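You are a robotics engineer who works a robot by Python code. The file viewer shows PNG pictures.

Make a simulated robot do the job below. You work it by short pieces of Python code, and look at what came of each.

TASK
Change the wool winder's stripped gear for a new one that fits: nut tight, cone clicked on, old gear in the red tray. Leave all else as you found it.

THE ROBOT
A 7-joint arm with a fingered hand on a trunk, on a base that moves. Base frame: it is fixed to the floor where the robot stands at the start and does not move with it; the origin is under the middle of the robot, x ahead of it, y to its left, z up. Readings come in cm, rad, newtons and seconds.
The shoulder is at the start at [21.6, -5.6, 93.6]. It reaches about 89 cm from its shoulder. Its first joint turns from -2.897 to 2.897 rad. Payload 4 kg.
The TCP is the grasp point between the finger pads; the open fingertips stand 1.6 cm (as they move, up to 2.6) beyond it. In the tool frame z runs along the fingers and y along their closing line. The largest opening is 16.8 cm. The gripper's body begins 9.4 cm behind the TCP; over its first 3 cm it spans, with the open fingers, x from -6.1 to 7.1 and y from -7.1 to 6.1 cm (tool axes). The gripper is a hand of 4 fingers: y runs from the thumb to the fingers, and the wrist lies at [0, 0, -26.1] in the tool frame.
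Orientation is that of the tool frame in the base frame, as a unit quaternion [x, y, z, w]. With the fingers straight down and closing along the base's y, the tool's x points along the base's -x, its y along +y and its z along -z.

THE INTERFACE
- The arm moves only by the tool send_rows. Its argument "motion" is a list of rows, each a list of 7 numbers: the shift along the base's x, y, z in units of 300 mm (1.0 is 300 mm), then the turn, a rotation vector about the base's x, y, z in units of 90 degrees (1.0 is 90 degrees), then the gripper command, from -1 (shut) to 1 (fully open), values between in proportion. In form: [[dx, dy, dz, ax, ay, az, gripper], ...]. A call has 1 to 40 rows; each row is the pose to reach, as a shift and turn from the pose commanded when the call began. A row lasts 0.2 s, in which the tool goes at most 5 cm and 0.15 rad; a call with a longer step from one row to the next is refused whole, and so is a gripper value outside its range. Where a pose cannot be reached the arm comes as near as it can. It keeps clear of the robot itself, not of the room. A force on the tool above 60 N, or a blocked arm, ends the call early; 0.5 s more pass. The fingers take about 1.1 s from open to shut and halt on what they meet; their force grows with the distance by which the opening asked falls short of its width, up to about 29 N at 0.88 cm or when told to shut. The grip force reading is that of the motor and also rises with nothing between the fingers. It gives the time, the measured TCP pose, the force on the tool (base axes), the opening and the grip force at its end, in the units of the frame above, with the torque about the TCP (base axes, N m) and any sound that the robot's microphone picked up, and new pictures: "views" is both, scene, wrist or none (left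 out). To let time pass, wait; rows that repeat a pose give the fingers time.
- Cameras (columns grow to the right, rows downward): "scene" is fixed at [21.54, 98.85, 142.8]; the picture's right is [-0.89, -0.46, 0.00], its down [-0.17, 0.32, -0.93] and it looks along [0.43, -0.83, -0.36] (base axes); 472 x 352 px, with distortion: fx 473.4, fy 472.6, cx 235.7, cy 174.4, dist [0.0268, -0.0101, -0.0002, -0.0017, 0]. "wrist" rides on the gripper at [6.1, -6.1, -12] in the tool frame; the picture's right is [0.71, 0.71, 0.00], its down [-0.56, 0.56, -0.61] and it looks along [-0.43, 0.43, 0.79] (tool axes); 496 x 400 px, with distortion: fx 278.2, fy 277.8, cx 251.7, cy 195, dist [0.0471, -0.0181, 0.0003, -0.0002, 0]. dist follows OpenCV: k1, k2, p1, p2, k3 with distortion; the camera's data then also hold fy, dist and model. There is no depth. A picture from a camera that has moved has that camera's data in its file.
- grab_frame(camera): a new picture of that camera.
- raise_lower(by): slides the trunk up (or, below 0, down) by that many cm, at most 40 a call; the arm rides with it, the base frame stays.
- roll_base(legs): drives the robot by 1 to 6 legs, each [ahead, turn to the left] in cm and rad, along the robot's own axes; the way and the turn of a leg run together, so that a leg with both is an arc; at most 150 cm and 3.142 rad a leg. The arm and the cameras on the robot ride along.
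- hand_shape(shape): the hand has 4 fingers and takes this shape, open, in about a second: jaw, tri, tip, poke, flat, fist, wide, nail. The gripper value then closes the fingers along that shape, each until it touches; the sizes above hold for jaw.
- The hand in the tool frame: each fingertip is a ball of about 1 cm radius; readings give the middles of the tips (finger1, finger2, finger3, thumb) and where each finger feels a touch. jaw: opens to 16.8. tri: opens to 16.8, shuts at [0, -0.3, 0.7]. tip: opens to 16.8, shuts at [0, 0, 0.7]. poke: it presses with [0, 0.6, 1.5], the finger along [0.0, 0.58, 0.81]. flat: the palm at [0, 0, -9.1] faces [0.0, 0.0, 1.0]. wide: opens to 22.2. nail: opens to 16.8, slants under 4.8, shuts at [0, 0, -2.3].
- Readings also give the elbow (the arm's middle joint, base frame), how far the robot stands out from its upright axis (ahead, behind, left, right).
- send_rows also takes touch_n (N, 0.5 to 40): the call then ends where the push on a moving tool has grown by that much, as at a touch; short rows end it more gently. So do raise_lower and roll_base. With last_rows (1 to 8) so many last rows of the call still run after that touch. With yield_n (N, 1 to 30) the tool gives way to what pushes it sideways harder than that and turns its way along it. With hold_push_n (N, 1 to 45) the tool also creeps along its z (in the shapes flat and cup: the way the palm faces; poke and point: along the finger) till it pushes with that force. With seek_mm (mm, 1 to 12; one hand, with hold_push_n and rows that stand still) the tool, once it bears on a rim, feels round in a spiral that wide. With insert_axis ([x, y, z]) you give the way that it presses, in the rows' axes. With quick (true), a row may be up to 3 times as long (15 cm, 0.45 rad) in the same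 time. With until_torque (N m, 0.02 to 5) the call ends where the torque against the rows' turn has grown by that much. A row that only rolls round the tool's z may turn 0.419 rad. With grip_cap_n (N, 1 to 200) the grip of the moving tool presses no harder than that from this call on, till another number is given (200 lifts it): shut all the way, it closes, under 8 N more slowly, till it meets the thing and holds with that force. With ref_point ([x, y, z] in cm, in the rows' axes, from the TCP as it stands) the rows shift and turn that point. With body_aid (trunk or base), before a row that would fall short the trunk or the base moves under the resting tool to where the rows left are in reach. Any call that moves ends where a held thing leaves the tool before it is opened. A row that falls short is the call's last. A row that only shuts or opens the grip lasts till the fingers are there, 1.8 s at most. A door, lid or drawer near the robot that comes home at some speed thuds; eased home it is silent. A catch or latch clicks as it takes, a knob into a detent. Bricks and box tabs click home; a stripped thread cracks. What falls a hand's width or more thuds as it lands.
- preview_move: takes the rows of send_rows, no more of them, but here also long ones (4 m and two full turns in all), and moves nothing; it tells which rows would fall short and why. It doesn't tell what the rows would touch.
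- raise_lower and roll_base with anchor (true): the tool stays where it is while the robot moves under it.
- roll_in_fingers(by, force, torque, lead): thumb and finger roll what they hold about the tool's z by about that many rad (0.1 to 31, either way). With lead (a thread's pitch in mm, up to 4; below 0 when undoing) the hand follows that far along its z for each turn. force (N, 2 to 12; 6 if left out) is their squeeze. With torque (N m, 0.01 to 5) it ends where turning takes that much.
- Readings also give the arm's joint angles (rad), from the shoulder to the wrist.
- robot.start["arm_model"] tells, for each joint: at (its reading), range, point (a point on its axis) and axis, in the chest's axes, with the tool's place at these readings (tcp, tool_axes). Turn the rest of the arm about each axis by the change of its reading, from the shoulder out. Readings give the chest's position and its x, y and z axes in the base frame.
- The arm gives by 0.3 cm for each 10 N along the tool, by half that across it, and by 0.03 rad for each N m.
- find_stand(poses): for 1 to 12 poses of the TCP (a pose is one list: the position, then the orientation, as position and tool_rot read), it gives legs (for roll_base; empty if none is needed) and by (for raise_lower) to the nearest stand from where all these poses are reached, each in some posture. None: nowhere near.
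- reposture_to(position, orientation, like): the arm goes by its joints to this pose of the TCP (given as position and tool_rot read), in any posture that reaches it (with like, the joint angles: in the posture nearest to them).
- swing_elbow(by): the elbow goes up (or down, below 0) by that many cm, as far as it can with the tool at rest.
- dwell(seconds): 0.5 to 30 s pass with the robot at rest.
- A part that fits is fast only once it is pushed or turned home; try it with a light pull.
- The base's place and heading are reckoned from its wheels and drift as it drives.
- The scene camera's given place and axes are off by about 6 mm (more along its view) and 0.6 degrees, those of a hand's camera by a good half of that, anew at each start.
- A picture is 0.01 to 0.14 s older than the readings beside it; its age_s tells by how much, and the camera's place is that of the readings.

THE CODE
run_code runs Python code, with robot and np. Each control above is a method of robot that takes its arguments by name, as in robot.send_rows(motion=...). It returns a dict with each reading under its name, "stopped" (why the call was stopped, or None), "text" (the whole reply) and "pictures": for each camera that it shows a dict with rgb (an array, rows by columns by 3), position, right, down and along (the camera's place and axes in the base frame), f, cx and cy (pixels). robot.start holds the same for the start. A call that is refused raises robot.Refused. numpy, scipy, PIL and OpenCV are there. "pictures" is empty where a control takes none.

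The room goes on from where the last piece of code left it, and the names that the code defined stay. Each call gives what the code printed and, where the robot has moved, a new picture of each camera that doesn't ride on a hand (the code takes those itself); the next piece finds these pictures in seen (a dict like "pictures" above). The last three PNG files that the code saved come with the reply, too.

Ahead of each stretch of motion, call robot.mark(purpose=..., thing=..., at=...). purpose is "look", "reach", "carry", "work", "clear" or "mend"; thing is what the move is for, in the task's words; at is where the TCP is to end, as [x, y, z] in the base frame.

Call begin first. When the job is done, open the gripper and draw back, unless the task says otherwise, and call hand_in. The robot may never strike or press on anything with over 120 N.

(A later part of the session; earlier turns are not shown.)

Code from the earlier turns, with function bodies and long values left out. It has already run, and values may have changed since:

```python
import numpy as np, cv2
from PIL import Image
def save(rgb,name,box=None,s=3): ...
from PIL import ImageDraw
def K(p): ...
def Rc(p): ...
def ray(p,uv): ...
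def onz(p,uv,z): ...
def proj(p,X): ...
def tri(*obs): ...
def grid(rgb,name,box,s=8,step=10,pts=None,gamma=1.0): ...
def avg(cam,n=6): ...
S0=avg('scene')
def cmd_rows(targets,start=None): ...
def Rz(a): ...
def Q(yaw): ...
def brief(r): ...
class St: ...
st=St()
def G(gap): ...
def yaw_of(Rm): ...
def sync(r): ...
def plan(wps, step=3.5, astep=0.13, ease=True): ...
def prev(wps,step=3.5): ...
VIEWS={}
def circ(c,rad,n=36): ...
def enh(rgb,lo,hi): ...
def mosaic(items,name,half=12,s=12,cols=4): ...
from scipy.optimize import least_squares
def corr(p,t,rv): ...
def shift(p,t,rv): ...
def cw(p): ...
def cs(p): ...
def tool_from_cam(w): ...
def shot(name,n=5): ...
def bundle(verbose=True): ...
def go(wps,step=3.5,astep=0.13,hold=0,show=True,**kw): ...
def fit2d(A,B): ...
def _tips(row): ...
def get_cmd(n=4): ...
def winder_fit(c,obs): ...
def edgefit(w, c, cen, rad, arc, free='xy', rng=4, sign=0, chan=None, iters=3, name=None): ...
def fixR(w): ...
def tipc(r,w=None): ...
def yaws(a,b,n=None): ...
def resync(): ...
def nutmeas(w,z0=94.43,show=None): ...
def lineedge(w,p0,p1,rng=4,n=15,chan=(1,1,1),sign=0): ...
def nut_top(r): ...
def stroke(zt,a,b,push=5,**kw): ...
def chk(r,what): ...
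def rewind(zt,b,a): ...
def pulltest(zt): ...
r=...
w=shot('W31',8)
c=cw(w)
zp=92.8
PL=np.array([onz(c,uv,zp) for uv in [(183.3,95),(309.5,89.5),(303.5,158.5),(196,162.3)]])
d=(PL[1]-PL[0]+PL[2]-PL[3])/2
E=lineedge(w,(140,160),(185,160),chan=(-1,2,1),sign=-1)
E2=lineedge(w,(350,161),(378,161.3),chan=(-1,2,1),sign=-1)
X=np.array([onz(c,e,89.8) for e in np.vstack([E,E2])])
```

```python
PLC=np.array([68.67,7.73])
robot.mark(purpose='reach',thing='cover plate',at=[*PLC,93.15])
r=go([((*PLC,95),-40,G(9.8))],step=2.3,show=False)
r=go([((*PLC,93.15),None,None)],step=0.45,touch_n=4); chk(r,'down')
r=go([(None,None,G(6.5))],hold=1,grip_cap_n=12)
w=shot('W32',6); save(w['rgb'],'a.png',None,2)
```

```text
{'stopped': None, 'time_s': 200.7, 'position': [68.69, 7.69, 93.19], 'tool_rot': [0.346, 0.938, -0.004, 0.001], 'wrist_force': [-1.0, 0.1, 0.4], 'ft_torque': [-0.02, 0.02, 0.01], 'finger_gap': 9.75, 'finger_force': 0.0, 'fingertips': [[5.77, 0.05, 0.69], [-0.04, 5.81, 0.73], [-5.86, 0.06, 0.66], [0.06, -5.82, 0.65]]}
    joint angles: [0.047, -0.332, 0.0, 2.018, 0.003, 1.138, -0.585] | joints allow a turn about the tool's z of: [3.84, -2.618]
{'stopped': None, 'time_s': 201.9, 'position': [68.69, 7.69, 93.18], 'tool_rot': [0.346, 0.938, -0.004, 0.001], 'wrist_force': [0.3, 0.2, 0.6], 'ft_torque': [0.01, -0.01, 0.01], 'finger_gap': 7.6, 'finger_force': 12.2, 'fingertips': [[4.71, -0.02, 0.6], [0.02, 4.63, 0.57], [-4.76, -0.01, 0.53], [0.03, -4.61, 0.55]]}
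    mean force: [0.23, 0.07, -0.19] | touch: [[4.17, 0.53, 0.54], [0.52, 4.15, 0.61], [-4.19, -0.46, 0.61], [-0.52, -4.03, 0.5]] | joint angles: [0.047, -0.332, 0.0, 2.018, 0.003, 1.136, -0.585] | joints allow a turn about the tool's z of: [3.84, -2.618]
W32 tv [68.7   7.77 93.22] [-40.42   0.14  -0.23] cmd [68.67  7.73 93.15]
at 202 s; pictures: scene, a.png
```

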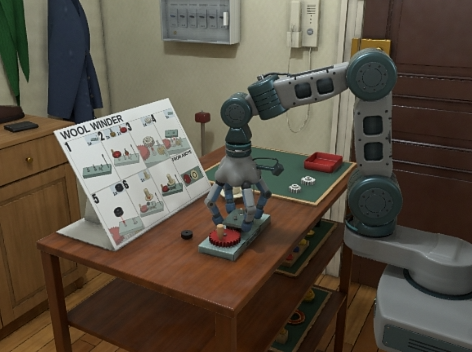

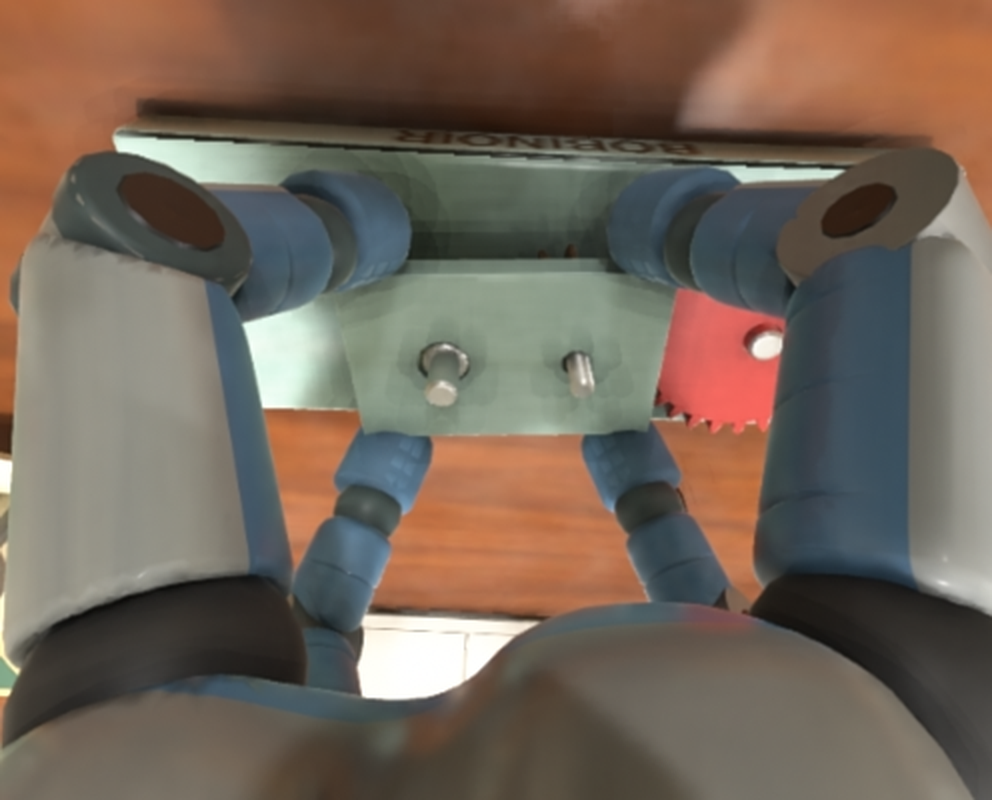

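```python
PLATE_GRIP=dict(cmd=st.p.copy(),yaw=-40)
robot.mark(purpose='carry',thing='cover plate',at=[79,15,90.4])
r=go([((*PLC,95.6),None,None)],step=0.35,touch_n=6)
w=shot('W33',6); save(w['rgb'],'a.png',None,2)
```

```text
{'stopped': None, 'time_s': 203.7, 'position': [68.66, 7.73, 95.59], 'tool_rot': [0.346, 0.938, -0.004, 0.001], 'wrist_force': [-0.2, -0.1, -0.4], 'ft_torque': [-0.02, 0.03, 0.03], 'finger_gap': 7.62, 'finger_force': 12.1, 'fingertips': [[4.65, -0.01, 0.67], [0.02, 4.63, 0.57], [-4.76, -0.01, 0.53], [0.03, -4.61, 0.55]]}
    touch: [[4.23, 0.56, 0.56], [0.47, 4.21, 0.6], [-4.16, -0.53, 0.67], [-0.52, -4.05, 0.62]] | joint angles: [0.045, -0.326, -0.026, 1.957, 0.003, 1.223, -0.586] | joints allow a turn about the tool's z of: [3.84, -2.618]
W33 tv [68.68  7.83 95.62] [-40.45   0.07  -0.29] cmd [68.67  7.73 95.6 ]
at 204 s; pictures: scene, a.png
```

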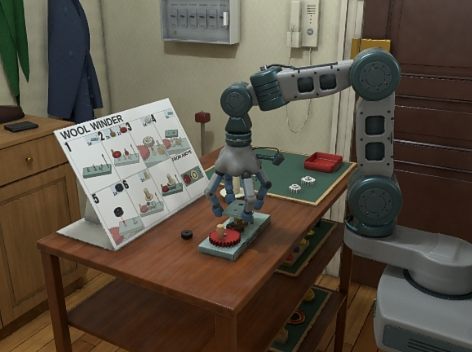

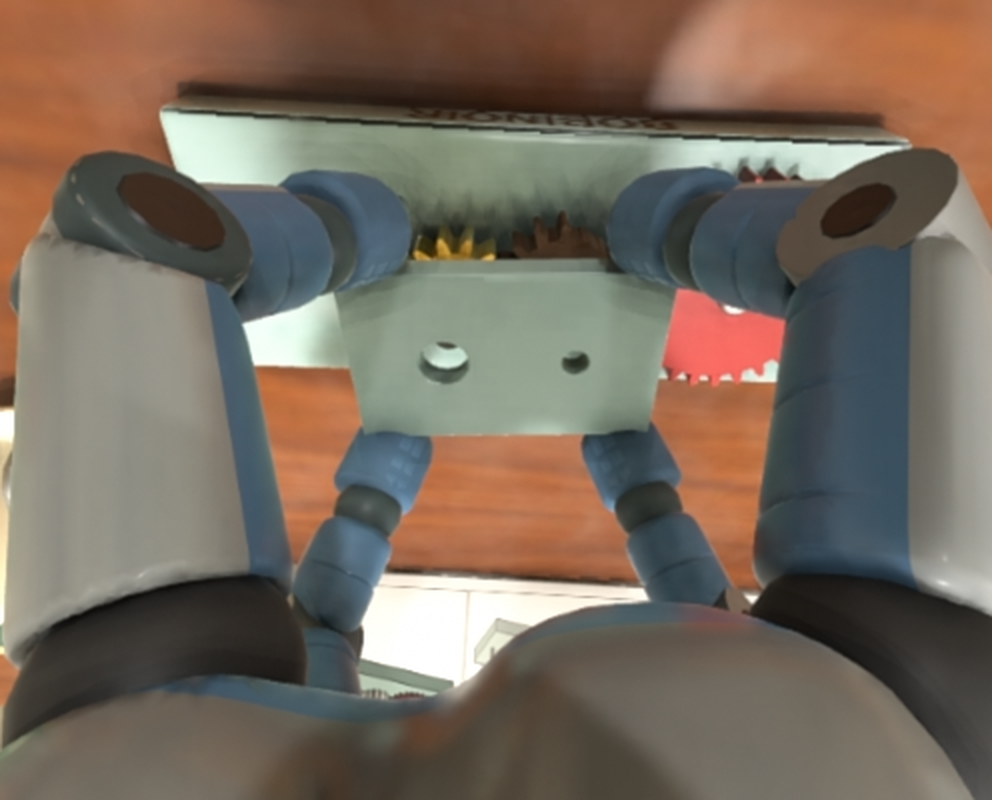

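```python
r=go([((69.3,7.9,97.5),None,None),((73,10,98),None,None),((77.5,14,96),None,None),((79,15,93.5),None,None),((79,15,91.3),None,None)],step=2.6,show=False); chk(r,'carry')
s=avg('scene',8); grid(enh(s['rgb'],0,200),'b.png',(155,195,275,265),9)
r=go([((79,15,89.9),None,None)],step=0.15,touch_n=2.5)
w=shot('W34',6); save(w['rgb'],'a.png',None,2)
```

```text
{'stopped': "stopped in row 9: the force on the tool changed by as much as was asked; the commanded pose now lies on the row's line, as far along as the tool got", 'time_s': 208.4, 'position': [79.0, 14.96, 90.44], 'tool_rot': [0.346, 0.938, -0.004, 0.001], 'wrist_force': [-1.3, 0.7, 2.5], 'ft_torque': [0.0, 0.03, 0.02], 'finger_gap': 7.62, 'finger_force': 12.0, 'fingertips': [[4.65, -0.01, 0.67], [0.02, 4.63, 0.57], [-4.76, -0.01, 0.53], [0.03, -4.61, 0.55]]}
    touch: [[4.21, 0.53, 0.59], [0.46, 4.07, 0.57], [-4.18, -0.51, 0.56], [-0.42, -4.15, 0.59]] | joint angles: [-0.07, -0.265, 0.449, 1.522, 0.002, 1.185, -0.531] | joints allow a turn about the tool's z of: [3.665, -2.618] | stopped in row 9: the force on the tool changed by as much as was asked; the commanded pose now lies on the row's line, as far along as the tool got
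W34 tv [78.91 15.02 90.42] [-40.36   0.1   -0.24] cmd [79.   15.   90.44]
at 208 s; pictures: scene, b.png, a.png
```

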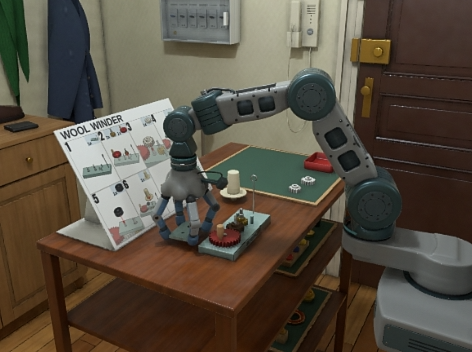

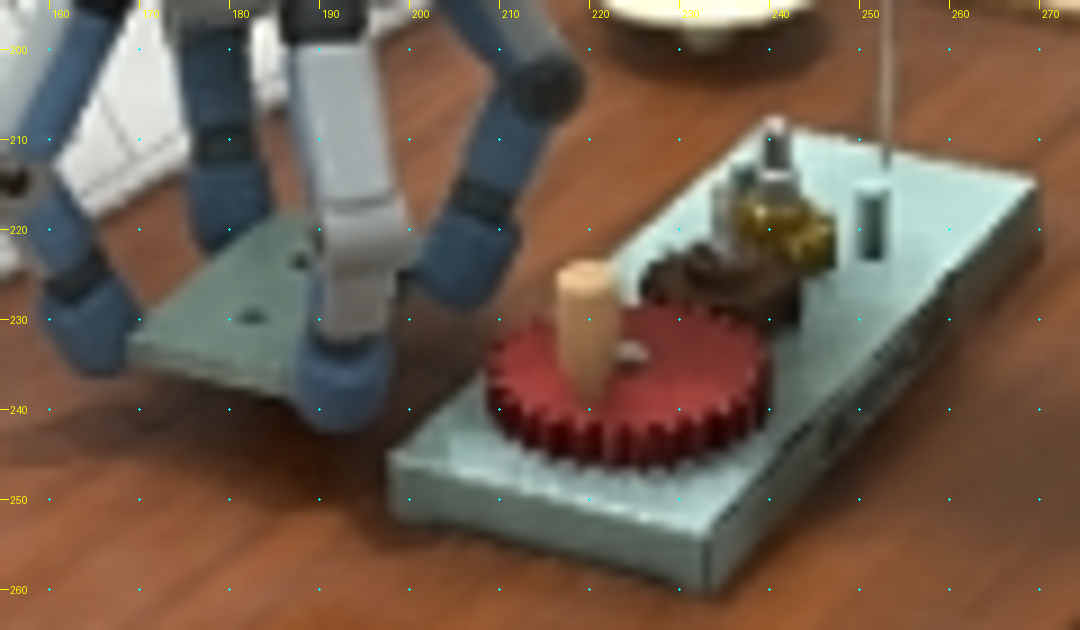

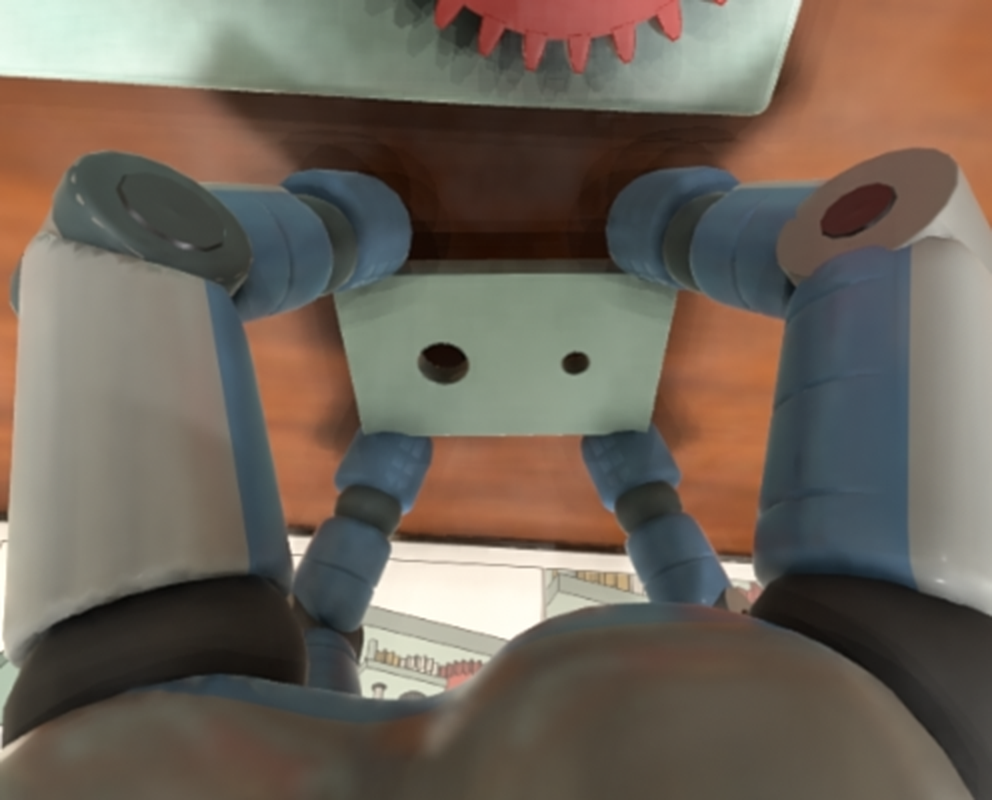

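```python
PLATE_PARK=get_cmd()[0]; print(PLATE_PARK); st.p=PLATE_PARK.copy()
robot.mark(purpose='clear',thing='cover plate',at=[79,15,94])
r=go([(None,None,G(7.7)),(None,None,G(8.5)),(None,None,G(9.5))],hold=1,show=False)
w=shot('W35',4); save(np.hstack([VIEWS['W34']['rgb'][70:260,140:370],w['rgb'][70:260,140:370]]),'b.png',None,2.5)
robot.mark(purpose='reach',thing='old gear',at=[68.6,9.7,91.8])
r=go([((79,15,94),None,None),((77,14,97.5),None,None),((72,11,99),-42,None),((68.6,9.7,98),-43,G(9.5))],step=3,hold=1)
w=shot('W36',8); grid(w['rgb'],'a.png',(170,70,350,190),7)
```

```text
[79.009375 15.       90.36875 ]
W35 tv [78.95 14.97 90.34] [-40.4    0.12  -0.36] cmd [79.01 15.   90.37]
{'stopped': None, 'time_s': 212.3, 'position': [68.5, 9.59, 98.04], 'tool_rot': [0.369, 0.93, -0.001, 0.001], 'wrist_force': [0.1, -0.2, 0.2], 'ft_torque': [0.01, -0.01, 0.0], 'finger_gap': 9.47, 'finger_force': 0.1, 'fingertips': [[5.71, -0.01, 0.61], [-0.01, 5.53, 0.55], [-5.78, -0.05, 0.68], [0.02, -5.7, 0.68]]}
    joint angles: [-0.002, -0.312, -0.038, 1.888, -0.005, 1.3, -0.494] | joints allow a turn about the tool's z of: [3.84, -2.618]
W36 tv [68.57  9.64 97.85] [-43.22  -0.17  -0.05] cmd [68.6  9.7 98. ]
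at 212 s; pictures: scene, b.png, a.png
```

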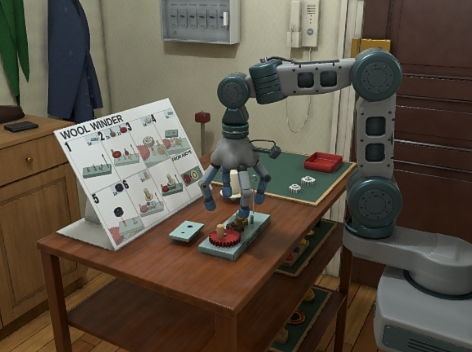

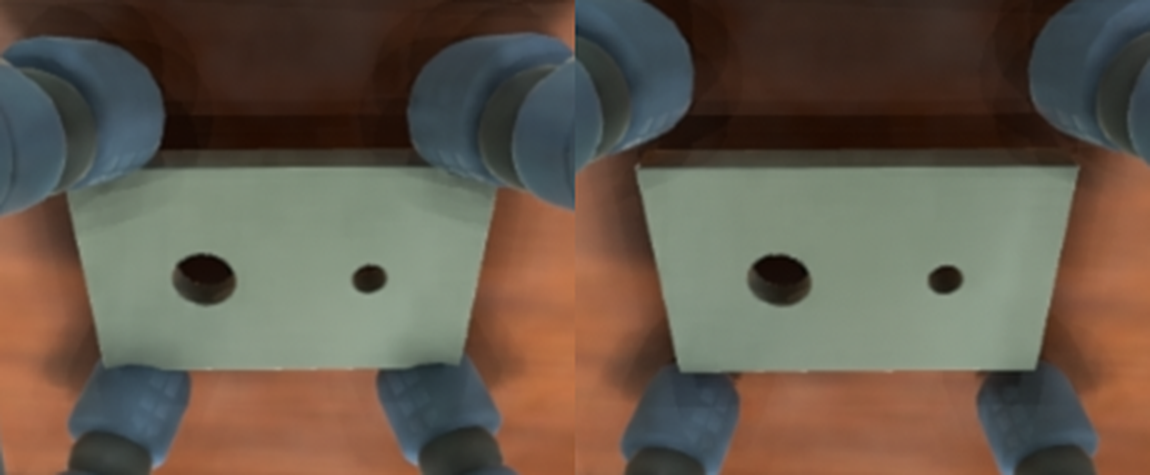

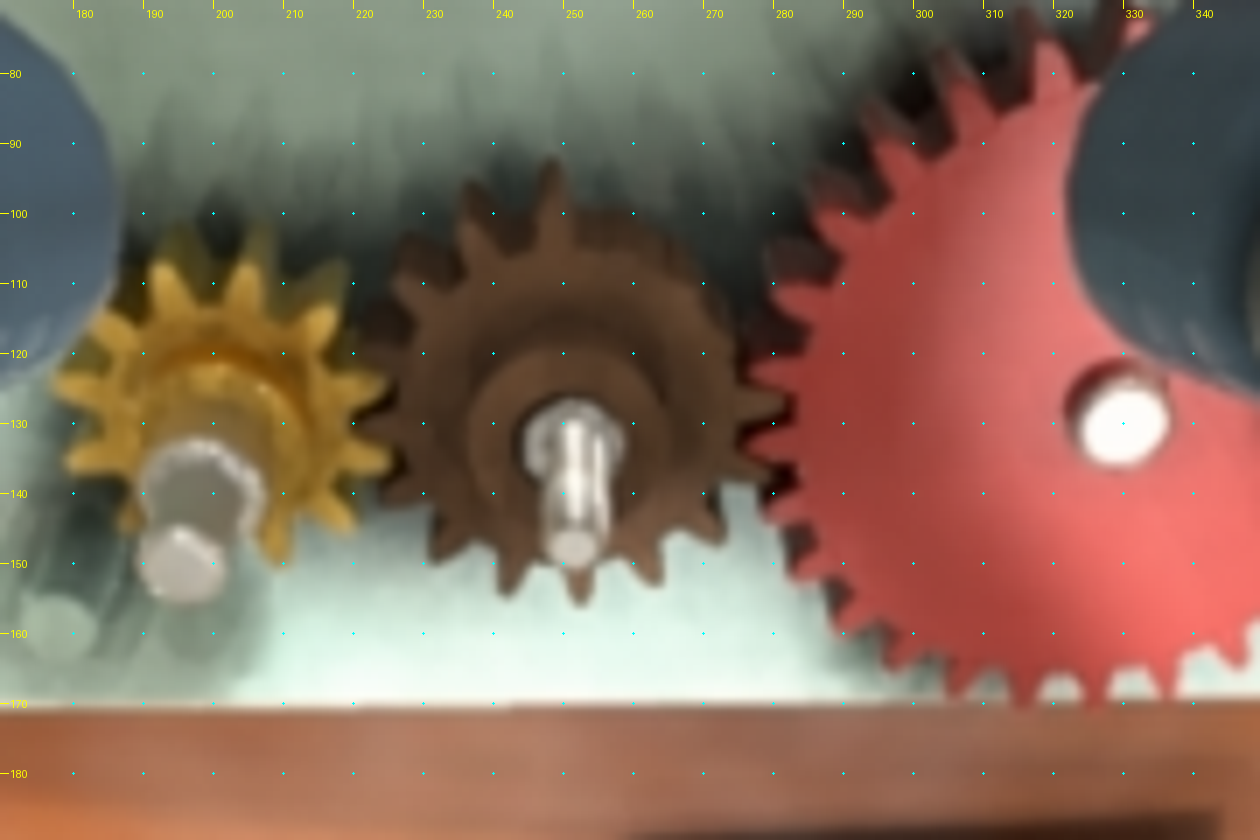

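```python
W36=w
def rect(w,c,cen,z,half=(4,7),s=80,name=None,gamma=0.7,marks=None):
    # top view: picture right = +y, picture down = +x
    xs=np.arange(-half[0],half[0],1/s)+cen[0]; ys=np.arange(-half[1],half[1],1/s)+cen[1]
    XX,YY=np.meshgrid(xs,ys,indexing='ij'); P=np.c_[XX.ravel(),YY.ravel(),np.full(XX.size,z)]
    cc=(P-c['position'])@Rc(c).T; n=cc[:,:2]/cc[:,2:]; k=c['dist']; r2=(n**2).sum(1); f=1+k[0]*r2+k[1]*r2**2
    xd=n[:,0]*f+2*k[2]*n[:,0]*n[:,1]+k[3]*(r2+2*n[:,0]**2); yd=n[:,1]*f+k[2]*(r2+2*n[:,1]**2)+2*k[3]*n[:,0]*n[:,1]
    u=(c['f']*xd+c['cx']).reshape(XX.shape).astype(np.float32); v=(c['fy']*yd+c['cy']).reshape(XX.shape).astype(np.float32)
    im=cv2.remap(w['rgb'],u,v,cv2.INTER_CUBIC); im=(255*(im/255.)**gamma).astype(np.uint8)
    I=Image.fromarray(im); d=ImageDraw.Draw(I)
    for x in np.arange(np.ceil(xs[0]),xs[-1]):
        d.text((2,(x-xs[0])*s-5),'%d'%x,fill=(255,255,0))
        for y in np.arange(np.ceil(ys[0]),ys[-1]):
            X=(y-ys[0])*s;Y=(x-xs[0])*s; d.ellipse([X-1,Y-1,X+1,Y+1],fill=(0,255,255)); 
    for y in np.arange(np.ceil(ys[0]),ys[-1]): d.text(((y-ys[0])*s,2),'%d'%y,fill=(255,255,0))
    if marks is not None:
        for q in marks: X=(q[1]-ys[0])*s;Y=(q[0]-xs[0])*s; d.ellipse([X-2,Y-2,X+2,Y+2],fill=(255,0,255))
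    if name: I.save(name)
    return I
def teethfit(c,uvs,N,z):
    X=np.array([onz(c,uv,z) for uv in uvs])[:,:2]
    so=least_squares(lambda v:np.linalg.norm(X-v[:2],axis=1)-v[2],[*X.mean(0),2]); v=so.x
    a=np.arctan2(*(X-v[:2]).T[::-1]); ph=np.degrees(np.angle(np.exp(1j*N*a).mean()))/N
    return v.round(3),round(ph,2),np.abs(np.exp(1j*N*a).mean()).round(2),np.degrees(a).round(1)
c=cw(W36)
old=[(248.7,98),(236.5,101),(226,109),(221,130),(224,141),(231.3,150),(241.7,155.3),(252.5,156.2),(263.3,153.3),(273,147.2),(279.3,138),(282,127)]
yel=[(192.2,106.5),(205.5,106.3),(217.7,113.3),(225,123.8),(225.6,135.8),(220,145.5),(210,150.7),(178.8,136),(177,124),(182.5,113.5)]
red=[(318.5,74),(304.5,80),(294.5,89),(285.5,99.3),(279.5,111.3),(276.2,122.7),(276.2,133.5),(278.5,143.7),(282.3,152.3),(288.8,159.8),(296.8,165.5),(305.7,169.3),(315.7,170.8),(326.2,171.2),(336.5,170),(347,166)]
for z in (91.2,91.45):
    print(z); print('old',teethfit(c,old,16,z)); print('yel',teethfit(c,yel,12,z)); print('red',teethfit(c,red,28,z))
for z in (91.9,92.1,92.3): print(z,'hub',onz(c,(250.7,132),z).round(2),'shoulder',onz(c,(251.5,133.3),z).round(2))
for z in (93.6,93.8,94): print(z,'stud',onz(c,(251.3,147.8),z).round(2))
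print('spindle',onz(c,(195.6,150.3),94.2))
rect(W36,c,(68.6,10),91.35,(4,6.5),90,'a.png');
```

```text
91.2
old (array([68.648,  9.572,  2.222]), np.float64(5.15), np.float64(0.98), array([-174.4, -152.6, -129.1,  -86.5,  -63. ,  -39.5,  -16.4,    4.8,
         27.2,   50.3,   72.9,   95.6]))
yel (array([68.814,  6.053,  1.746]), np.float64(-13.36), np.float64(0.99), array([-163.3,  167.3,  136.7,  107.1,   76.4,   45.9,   16. ,  -72.7,
       -103.1, -133.9]))
red (array([68.313, 15.213,  3.851]), np.float64(-3.99), np.float64(0.8), array([-156.9, -143.4, -131.4, -118.7, -105.4,  -92.9,  -80.6,  -67.8,
        -55.8,  -42.9,  -30.1,  -17.7,   -5.3,    7.5,   19.4,   31.8]))
91.45
old (array([68.53 ,  9.565,  2.192]), np.float64(5.15), np.float64(0.98), array([-174.4, -152.6, -129.1,  -86.5,  -63. ,  -39.5,  -16.4,    4.8,
         27.2,   50.3,   72.9,   95.6]))
yel (array([68.694,  6.094,  1.722]), np.float64(-13.36), np.float64(0.99), array([-163.3,  167.3,  136.7,  107.1,   76.4,   45.9,   16. ,  -72.7,
       -103.1, -133.9]))
red (array([68.2  , 15.131,  3.799]), np.float64(-3.99), np.float64(0.8), array([-156.9, -143.4, -131.4, -118.7, -105.4,  -92.9,  -80.6,  -67.8,
        -55.8,  -42.9,  -30.1,  -17.7,   -5.3,    7.5,   19.4,   31.8]))
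91.9 hub [68.54  9.54 91.9 ] shoulder [68.63  9.6  91.9 ]
92.1 hub [68.44  9.54 92.1 ] shoulder [68.54  9.6  92.1 ]
92.3 hub [68.34  9.53 92.3 ] shoulder [68.44  9.59 92.3 ]
93.6 stud [68.83  9.58 93.6 ]
93.8 stud [68.72  9.57 93.8 ]
94 stud [68.61  9.56 94.  ]
spindle [68.7797208   6.04370098 94.2       ]
at 212 s; pictures: a.png
```

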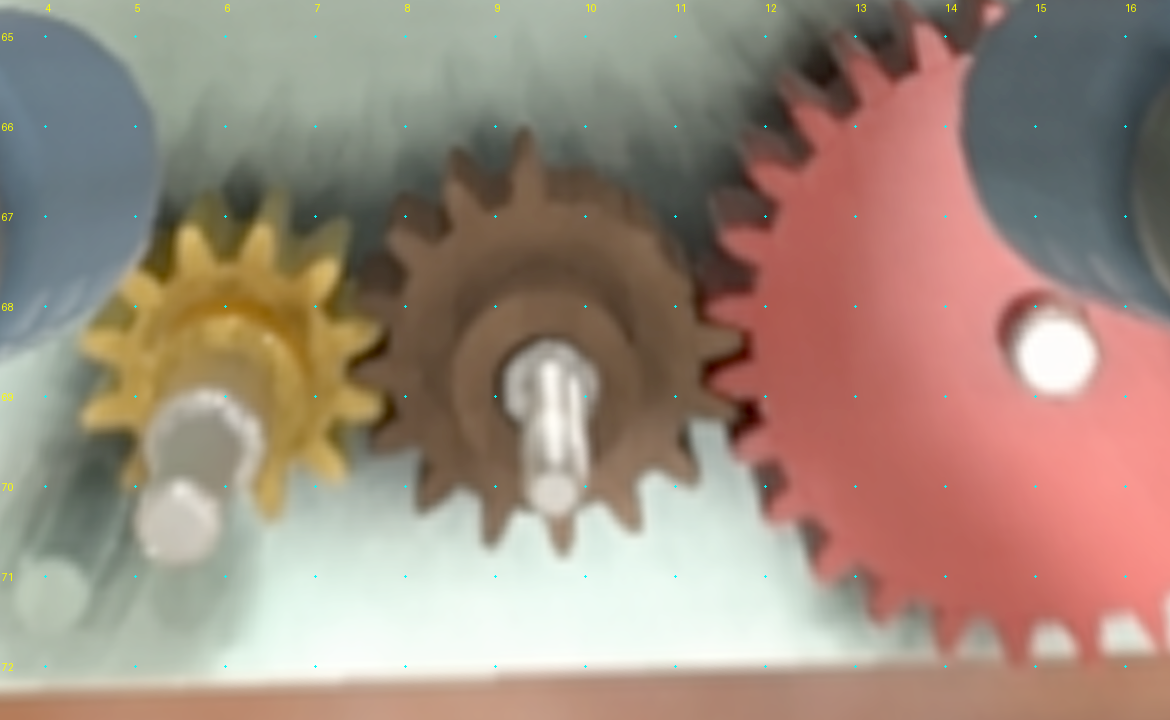

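```python
STUD=np.array([68.59,9.65])
r=robot.hand_shape(shape='tip'); st.g=1; st.last=r
r=go([((*STUD,96.5),-55,G(10)),((*STUD,95),-66,G(6)),((*STUD,93.8),-71,G(5.6))],step=1,hold=2); chk(r,'in')
w=shot('W37',6); save(w['rgb'],'a.png',None,2)
s=avg('scene',6); save(s['rgb'],'b.png',(180,150,300,270),7)
```

```text
{'stopped': None, 'time_s': 215.3, 'position': [68.55, 9.67, 93.75], 'tool_rot': [0.581, 0.814, -0.002, 0.001], 'wrist_force': [0.7, -1.2, 0.7], 'ft_torque': [0.0, 0.04, -0.02], 'finger_gap': 5.69, 'finger_force': 6.3, 'fingertips': [[12.19, -0.02, -1.06], [0.04, 3.39, 0.46], [-12.25, 0.07, -1.06], [0.05, -3.44, 0.47]]}
    mean force: [0.29, -0.01, 0.13] | joint angles: [-0.07, -0.213, -0.014, 2.007, 0.0, 1.159, -0.045] | joints allow a turn about the tool's z of: [3.316, -3.142]
W37 tv [68.48  9.84 93.75] [-71.16   0.14  -0.16] cmd [68.59  9.65 93.8 ]
at 215 s; pictures: scene, a.png, b.png
```

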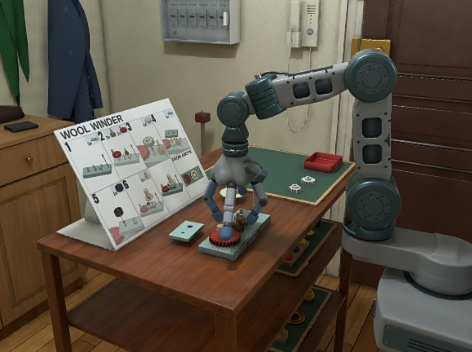

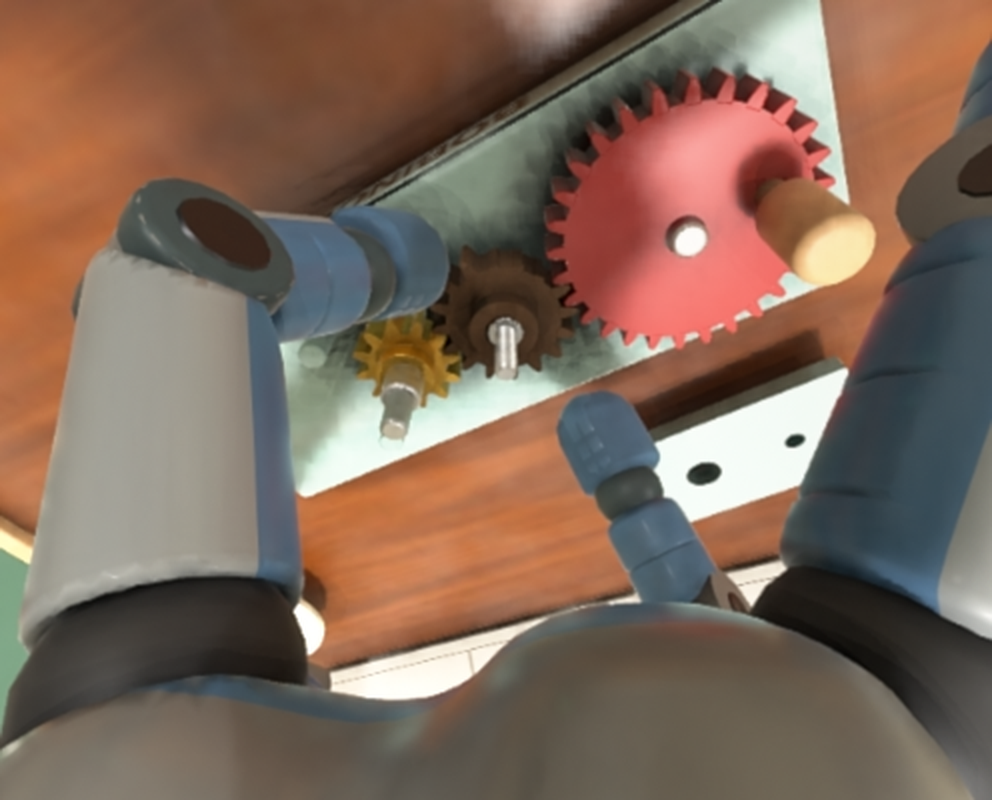

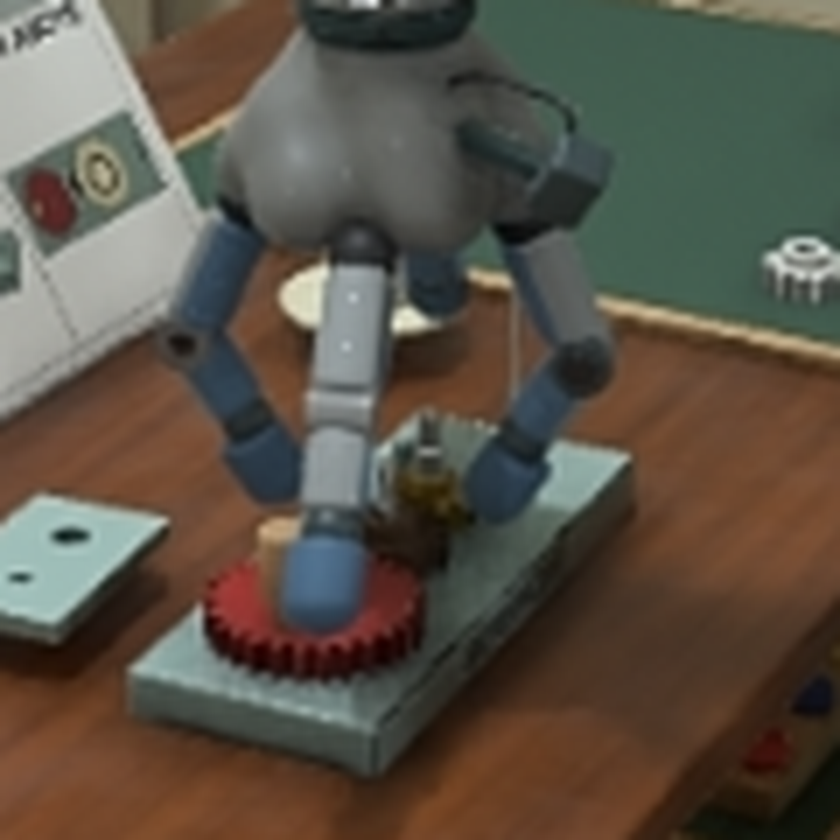

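```python
W37=w
r=go([((*STUD,92.6),-73.6,None),((*STUD,91.7),None,None)],step=0.3,touch_n=4)
r=go([(None,None,G(3.7))],hold=1,grip_cap_n=12)
w=shot('W38',6); save(w['rgb'],'a.png',None,2)
```

```text
{'stopped': None, 'time_s': 217.2, 'position': [68.56, 9.71, 91.83], 'tool_rot': [0.6, 0.8, -0.001, 0.001], 'wrist_force': [-0.2, 1.2, 1.8], 'ft_torque': [0.01, 0.04, -0.04], 'finger_gap': 5.55, 'finger_force': 0.0, 'fingertips': [[12.43, -0.04, -1.28], [-0.02, 3.74, 0.61], [-12.46, 0.03, -1.25], [0.02, -3.77, 0.69]]}
    touch: [-, [0.17, 3.88, 1.78], -, [0.2, -3.92, 1.73]] | joint angles: [-0.075, -0.206, 0.009, 2.058, 0.002, 1.084, -0.003] | joints allow a turn about the tool's z of: [3.316, -3.142]
{'stopped': None, 'time_s': 218.2, 'position': [68.61, 9.67, 91.82], 'tool_rot': [0.6, 0.8, -0.001, 0.002], 'wrist_force': [-0.3, 0.9, 0.6], 'ft_torque': [0.0, -0.02, 0.04], 'finger_gap': 4.07, 'finger_force': 10.6, 'fingertips': [[12.35, -0.06, -1.31], [0.0, 2.98, 0.57], [-12.27, -0.02, -1.16], [0.03, -2.94, 0.5]]}
    mean force: [-0.02, 0.31, 2.27] | touch: [-, [0.19, 2.34, 0.78], -, [0.18, -2.19, 0.65]] | joint angles: [-0.075, -0.206, 0.01, 2.058, 0.002, 1.082, -0.005] | joints allow a turn about the tool's z of: [3.316, -3.142]
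W38 tv [68.59  9.73 91.75] [-73.73  -0.2   -0.19] cmd [68.59  9.65 91.7 ]
at 218 s; pictures: scene, a.png
```

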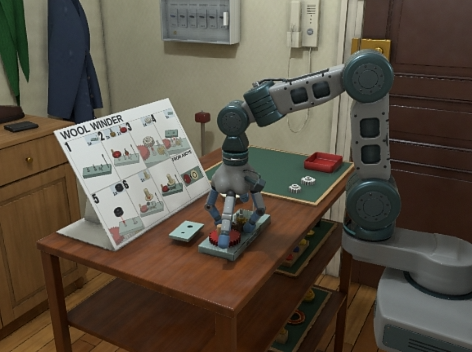

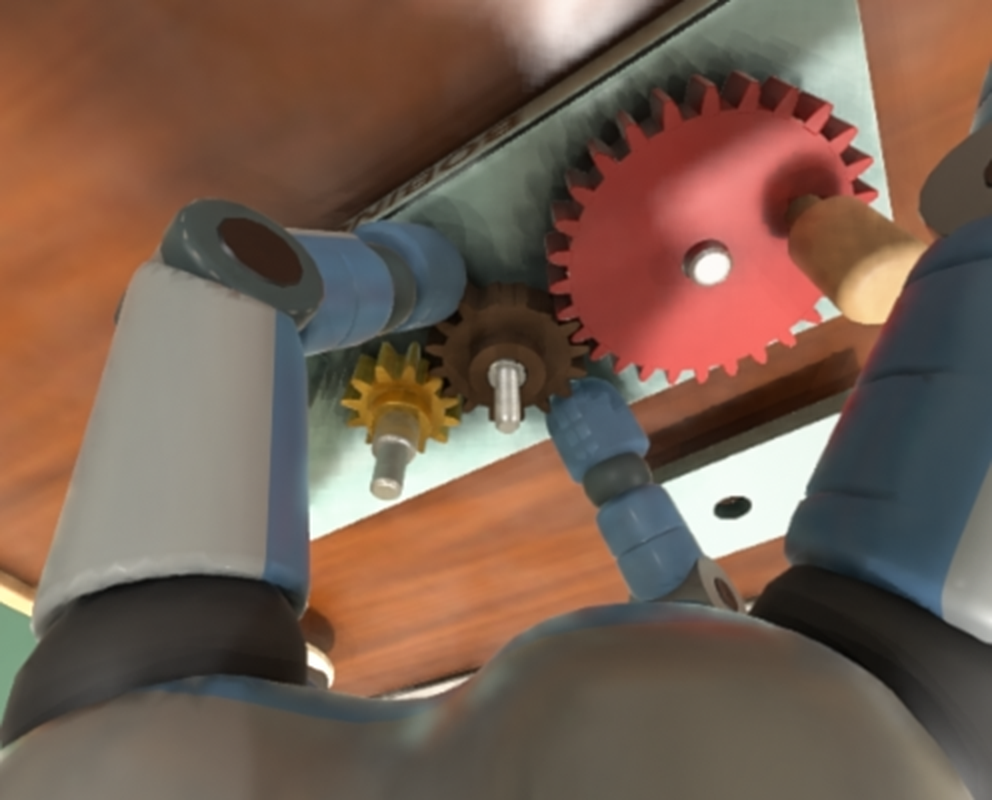

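```python
W38=w
robot.mark(purpose='carry',thing='old gear',at=[65.7,-49.6,90.5])
r=go([((*STUD,93.4),None,None),((*STUD,96),-67,None)],step=0.45,touch_n=7)
w=shot('W39',6); save(w['rgb'][90:280,150:380],'a.png',None,4)
c=cs(S0)
print('wall',onz(c,(332.5,277.5),0).round(0),onz(c,(365,283),0).round(0),onz(c,(440,308),0).round(0))
print('tray top',[onz(c,uv,90.55).round(1) for uv in [(303.5,160.5),(331.5,164.5),(342,156),(315.5,151.5)]],'bot',[onz(c,uv,88.2).round(1) for uv in [(304,168),(331.5,172.3)]])
```

```text
{'stopped': None, 'time_s': 220.5, 'position': [68.65, 9.81, 95.99], 'tool_rot': [0.553, 0.833, 0.001, 0.001], 'wrist_force': [0.3, 0.5, 0.4], 'ft_torque': [0.01, -0.04, 0.02], 'finger_gap': 4.12, 'finger_force': 12.3, 'fingertips': [[9.85, 0.01, 0.5], [0.03, 2.76, 0.59], [-9.79, 0.03, 0.55], [0.04, -2.86, 0.63]]}
    touch: [-, [0.11, 2.14, 0.62], -, [0.12, -2.18, 0.6]] | joint angles: [-0.059, -0.223, -0.033, 1.951, -0.009, 1.232, -0.105] | joints allow a turn about the tool's z of: [3.316, -3.142]
W39 tv [68.63  9.79 95.96] [-67.28  -0.09   0.08] cmd [68.59  9.65 96.  ]
wall [  77. -120.    0.] [  60. -123.    0.] [  23. -119.    0.]
tray top [array([ 71.3, -45.8,  90.5]), array([ 61.7, -46.3,  90.6]), array([ 61.1, -56.7,  90.6]), array([ 70.9, -57.3,  90.6])] bot [array([ 70.7, -45. ,  88.2]), array([ 61.2, -45.3,  88.2])]
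at 221 s; pictures: scene, a.png
```

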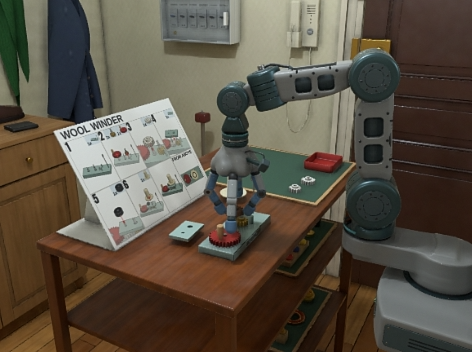

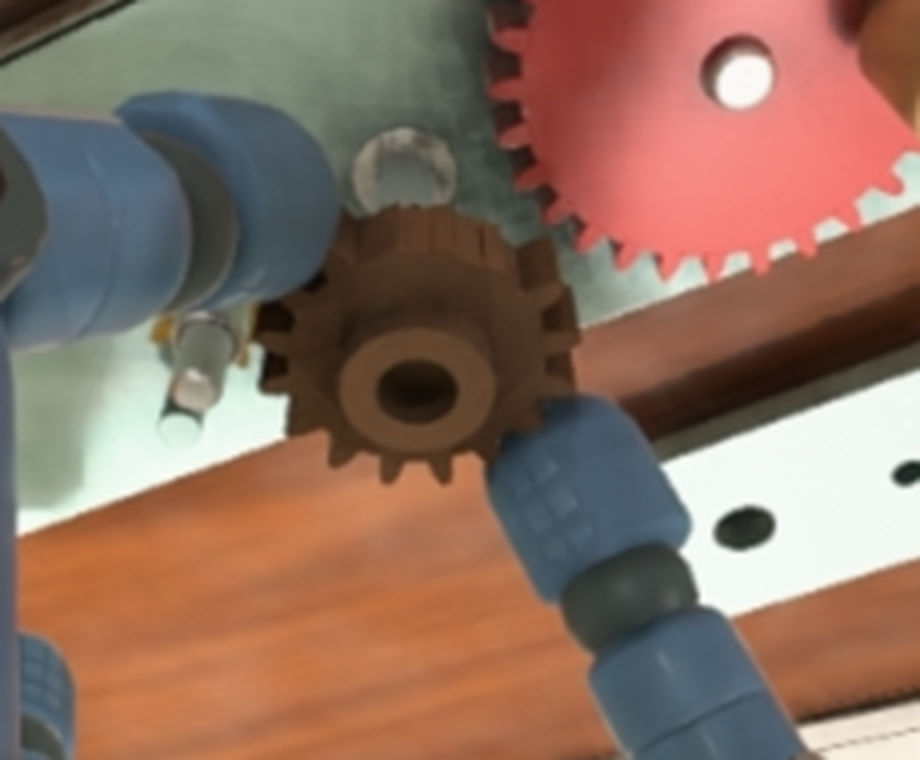

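```python
W39=w
wp=[((68.6,9.6,99.5),-58,None),((68.2,8,103.3),-52,None),((66.5,-5,103.6),-48,None),((66,-16,103),-45,None),((66,-40,99),-45,None),((66,-50.5,96),-45,None)]
print(prev(wp).split('\n')[0])
r=go(wp,step=4,hold=1); chk(r,'carry')
w=shot('W40',6); save(w['rgb'],'a.png',None,2)
s=avg('scene',6); grid(s['rgb'],'b.png',(270,100,370,205),8)
```

```text
every row is in reach
{'stopped': None, 'time_s': 226.2, 'position': [66.01, -50.55, 96.21], 'tool_rot': [0.383, 0.924, 0.001, 0.003], 'wrist_force': [-0.4, -0.4, -0.5], 'ft_torque': [0.0, 0.0, 0.01], 'finger_gap': 4.12, 'finger_force': 12.1, 'fingertips': [[9.85, 0.01, 0.5], [0.03, 2.76, 0.59], [-9.79, 0.03, 0.55], [-0.05, -2.69, 0.52]]}
    touch: [-, [0.02, 2.16, 0.6], -, [0.1, -2.08, 0.5]] | joint angles: [0.864, 0.009, 0.82, 0.705, -0.087, 1.62, -1.569] | joints allow a turn about the tool's z of: [4.712, -1.396]
W40 tv [ 65.97 -50.46  96.21] [-45.07  -0.21  -0.06] cmd [ 66.  -50.5  96. ]
at 226 s; pictures: scene, a.png, b.png
```

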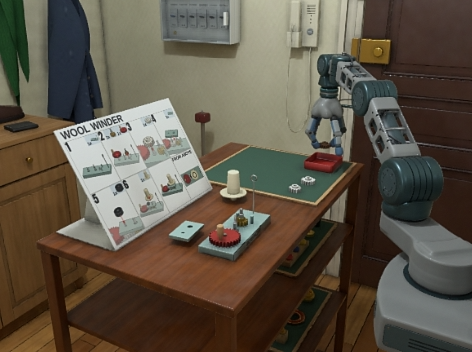

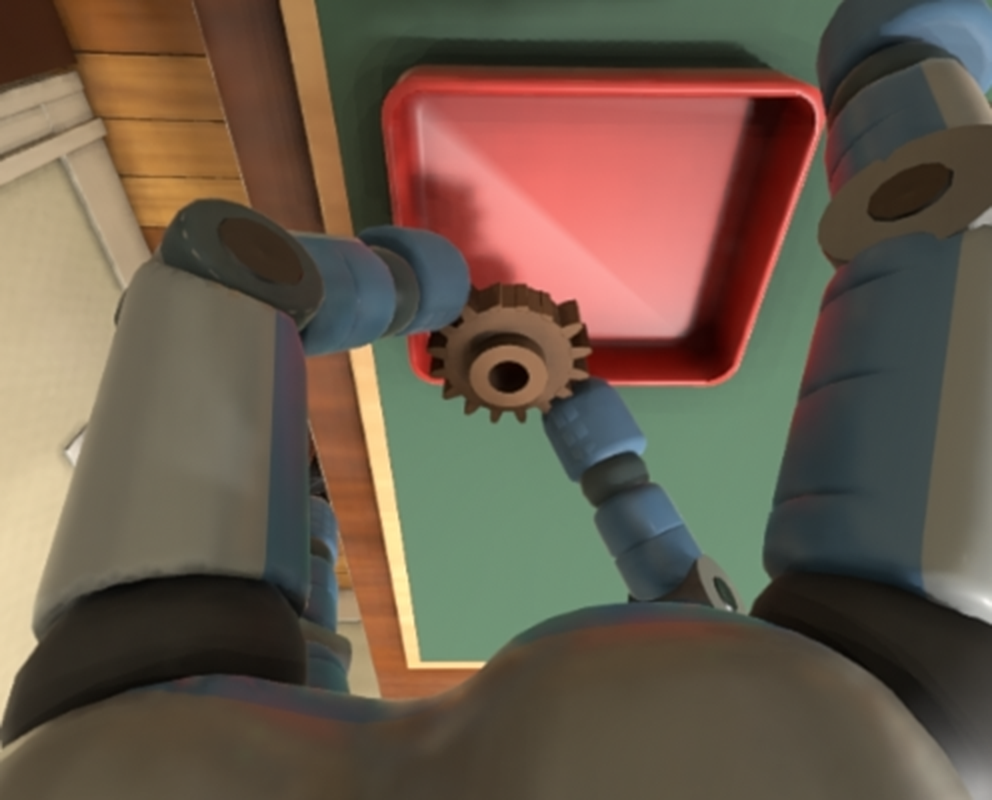

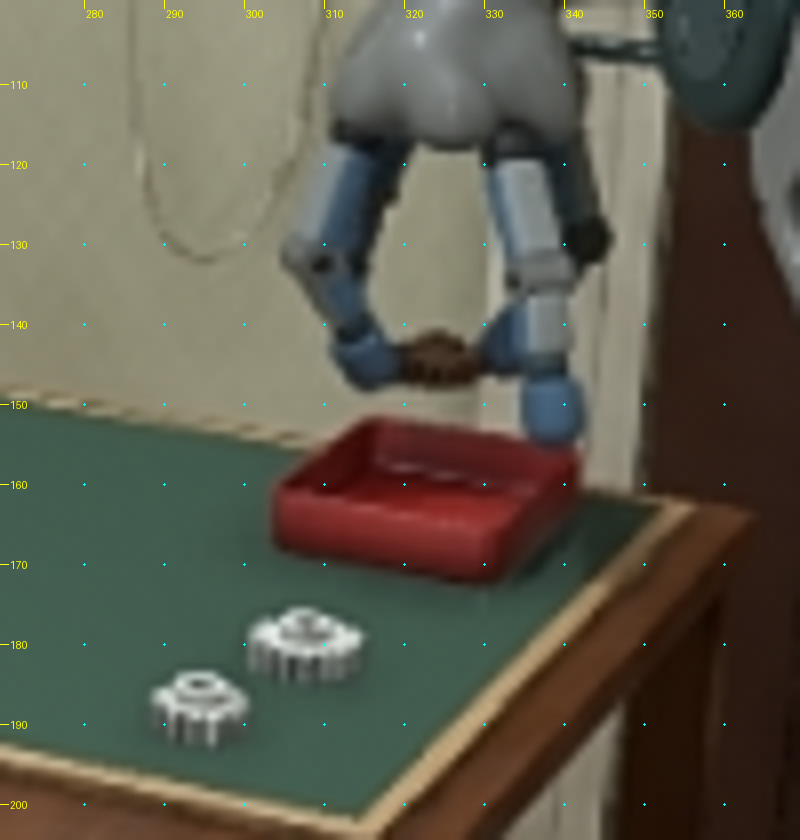

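```python
W40=w; c=cw(w)
for z in (90.5,91):
    T=np.array([onz(c,uv,z) for uv in [(189.5,40),(416,42),(365,193),(207,192)]]); print(T.round(1),T.mean(0))
F=np.array([onz(c,uv,88.6) for uv in [(208,48),(378,50),(344,169)]]); print(F.round(1))
print(tri((c,(365,193)),(cs(S0),(303.5,160.5))),tri((c,(416,42)),(cs(S0),(331.5,164.5))),tri((c,(189.5,40)),(cs(S0),(342,156))))
```

```text
[[ 60.3 -53.9  90.5]
 [ 60.5 -41.3  90.5]
 [ 71.2 -41.3  90.5]
 [ 71.  -54.1  90.5]] [ 65.76411412 -47.66443907  90.5       ]
[[ 60.2 -53.9  91. ]
 [ 60.4 -41.6  91. ]
 [ 70.8 -41.6  91. ]
 [ 70.6 -54.   91. ]] [ 65.52440486 -47.75068176  91.        ]
[[ 61.1 -53.2  88.6]
 [ 61.2 -42.5  88.6]
 [ 70.2 -42.7  88.6]]
(array([ 70.08, -42.1 ,  91.91]), [array([-0. , -0.6]), array([-0.1, -0.1])]) (array([ 60.38, -42.06,  92.03]), [array([-0.3,  3.7]), array([0.5, 0.2])]) (array([ 60.25, -53.74,  91.53]), [array([0.7, 2.6]), array([0.4, 0.1])])
at 226 s; pictures: none, as the robot has not moved
```

```python
TR=np.array([65.55,-47.8])
robot.mark(purpose='carry',thing='old gear',at=[*TR,90.6])
r=go([((*TR,94.5),-35,None),((*TR,92),None,None)],step=1.6,show=False); chk(r,'tray')
r=go([((*TR,89.8),None,None)],step=0.25,touch_n=3)
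w=shot('W41',4); save(w['rgb'],'a.png',None,2)
```

```text
{'stopped': "stopped in row 7: the force on the tool changed by as much as was asked; the commanded pose now lies on the row's line, as far along as the tool got", 'time_s': 230.0, 'position': [65.5, -47.77, 90.85], 'tool_rot': [0.303, 0.953, -0.002, -0.001], 'wrist_force': [-0.3, -0.5, -0.1], 'ft_torque': [-0.02, -0.04, -0.04], 'finger_gap': 4.17, 'finger_force': 11.7, 'fingertips': [[9.85, 0.01, 0.5], [0.03, 2.76, 0.59], [-9.79, 0.03, 0.55], [-0.01, -2.79, 0.62]]}
    touch: [-, [0.14, 2.25, 0.63], -, [0.14, -2.13, 0.65]] | joint angles: [0.843, -0.016, 0.672, 1.143, 0.045, 1.333, -1.826] | joints allow a turn about the tool's z of: [5.934, -1.222] | stopped in row 7: the force on the tool changed by as much as was asked; the commanded pose now lies on the row's line, as far along as the tool got
W41 tv [ 65.62 -47.77  90.67] [-3.523e+01  1.100e-01 -3.000e-02] cmd [ 65.55 -47.8   90.85]
at 230 s; pictures: scene, a.png
```

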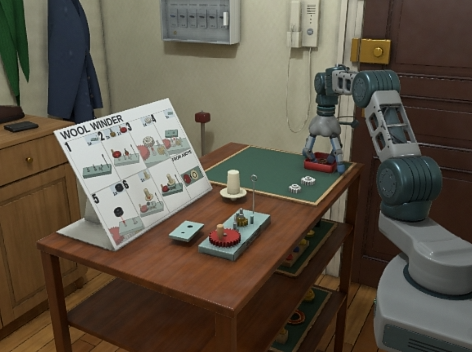

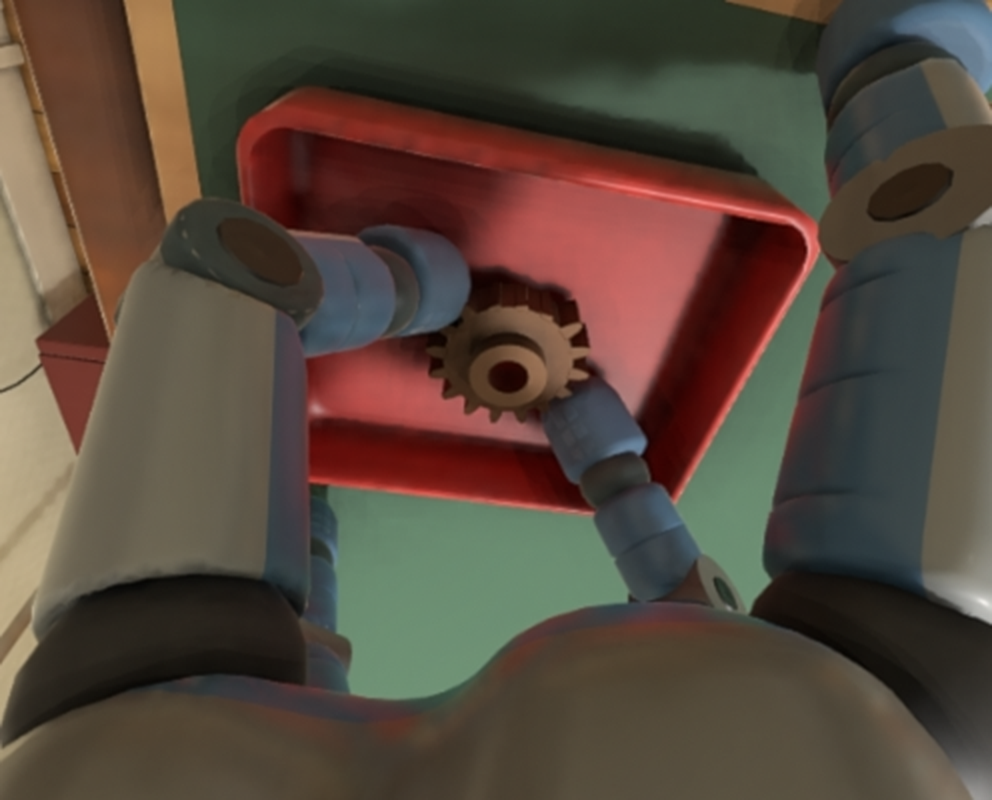

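```python
robot.mark(purpose='clear',thing='old gear',at=[*TR,95])
r=go([(None,None,G(4.4)),(None,None,G(5.0))],hold=1)
r=go([((*TR,94.5),None,None)],step=1.9,show=False); chk(r,'out')
w=shot('W42',4); save(w['rgb'],'b.png',None,1.5)
robot.mark(purpose='reach',thing='new gear',at=[65,-30.5,90.3])
r=go([((65.5,-44,96.5),-38,G(7)),((65.3,-28.5,96),-50,G(9))],step=4,hold=2); chk(r,'over')
w=shot('W43',8); save(w['rgb'],'a.png',None,2)
```

```text
{'stopped': None, 'time_s': 231.2, 'position': [65.51, -47.77, 90.84], 'tool_rot': [0.303, 0.953, -0.002, -0.001], 'wrist_force': [0.6, -0.3, 0.9], 'ft_torque': [0.04, 0.02, 0.01], 'finger_gap': 4.94, 'finger_force': 0.1, 'fingertips': [[9.85, 0.01, 0.5], [0.0, 3.25, 0.61], [-9.79, 0.03, 0.55], [-0.01, -3.12, 0.55]]}
    mean force: [-0.5, 0.09, 0.28] | joint angles: [0.841, -0.016, 0.672, 1.145, 0.047, 1.332, -1.826] | joints allow a turn about the tool's z of: [5.934, -1.222]
W42 tv [ 65.61 -47.74  94.35] [-35.27   0.12  -0.1 ] cmd [ 65.55 -47.8   94.5 ]
{'stopped': None, 'time_s': 233.9, 'position': [65.24, -28.57, 96.02], 'tool_rot': [0.426, 0.905, -0.002, 0.0], 'wrist_force': [-0.4, -0.3, 0.1], 'ft_torque': [0.01, -0.01, 0.0], 'finger_gap': 8.9, 'finger_force': 0.0, 'fingertips': [[12.38, 0.01, -1.19], [0.01, 5.42, 0.64], [-12.38, 0.02, -1.32], [-0.02, -5.44, 0.74]]}
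    mean force: [-0.5, 0.53, -0.04] | joint angles: [0.602, -0.028, 0.117, 1.78, 0.023, 1.253, -1.286] | joints allow a turn about the tool's z of: [4.538, -1.92]
W43 tv [ 65.22 -28.46  95.82] [-50.37   0.06  -0.12] cmd [ 65.3 -28.5  96. ]
at 234 s; pictures: scene, b.png, a.png
```

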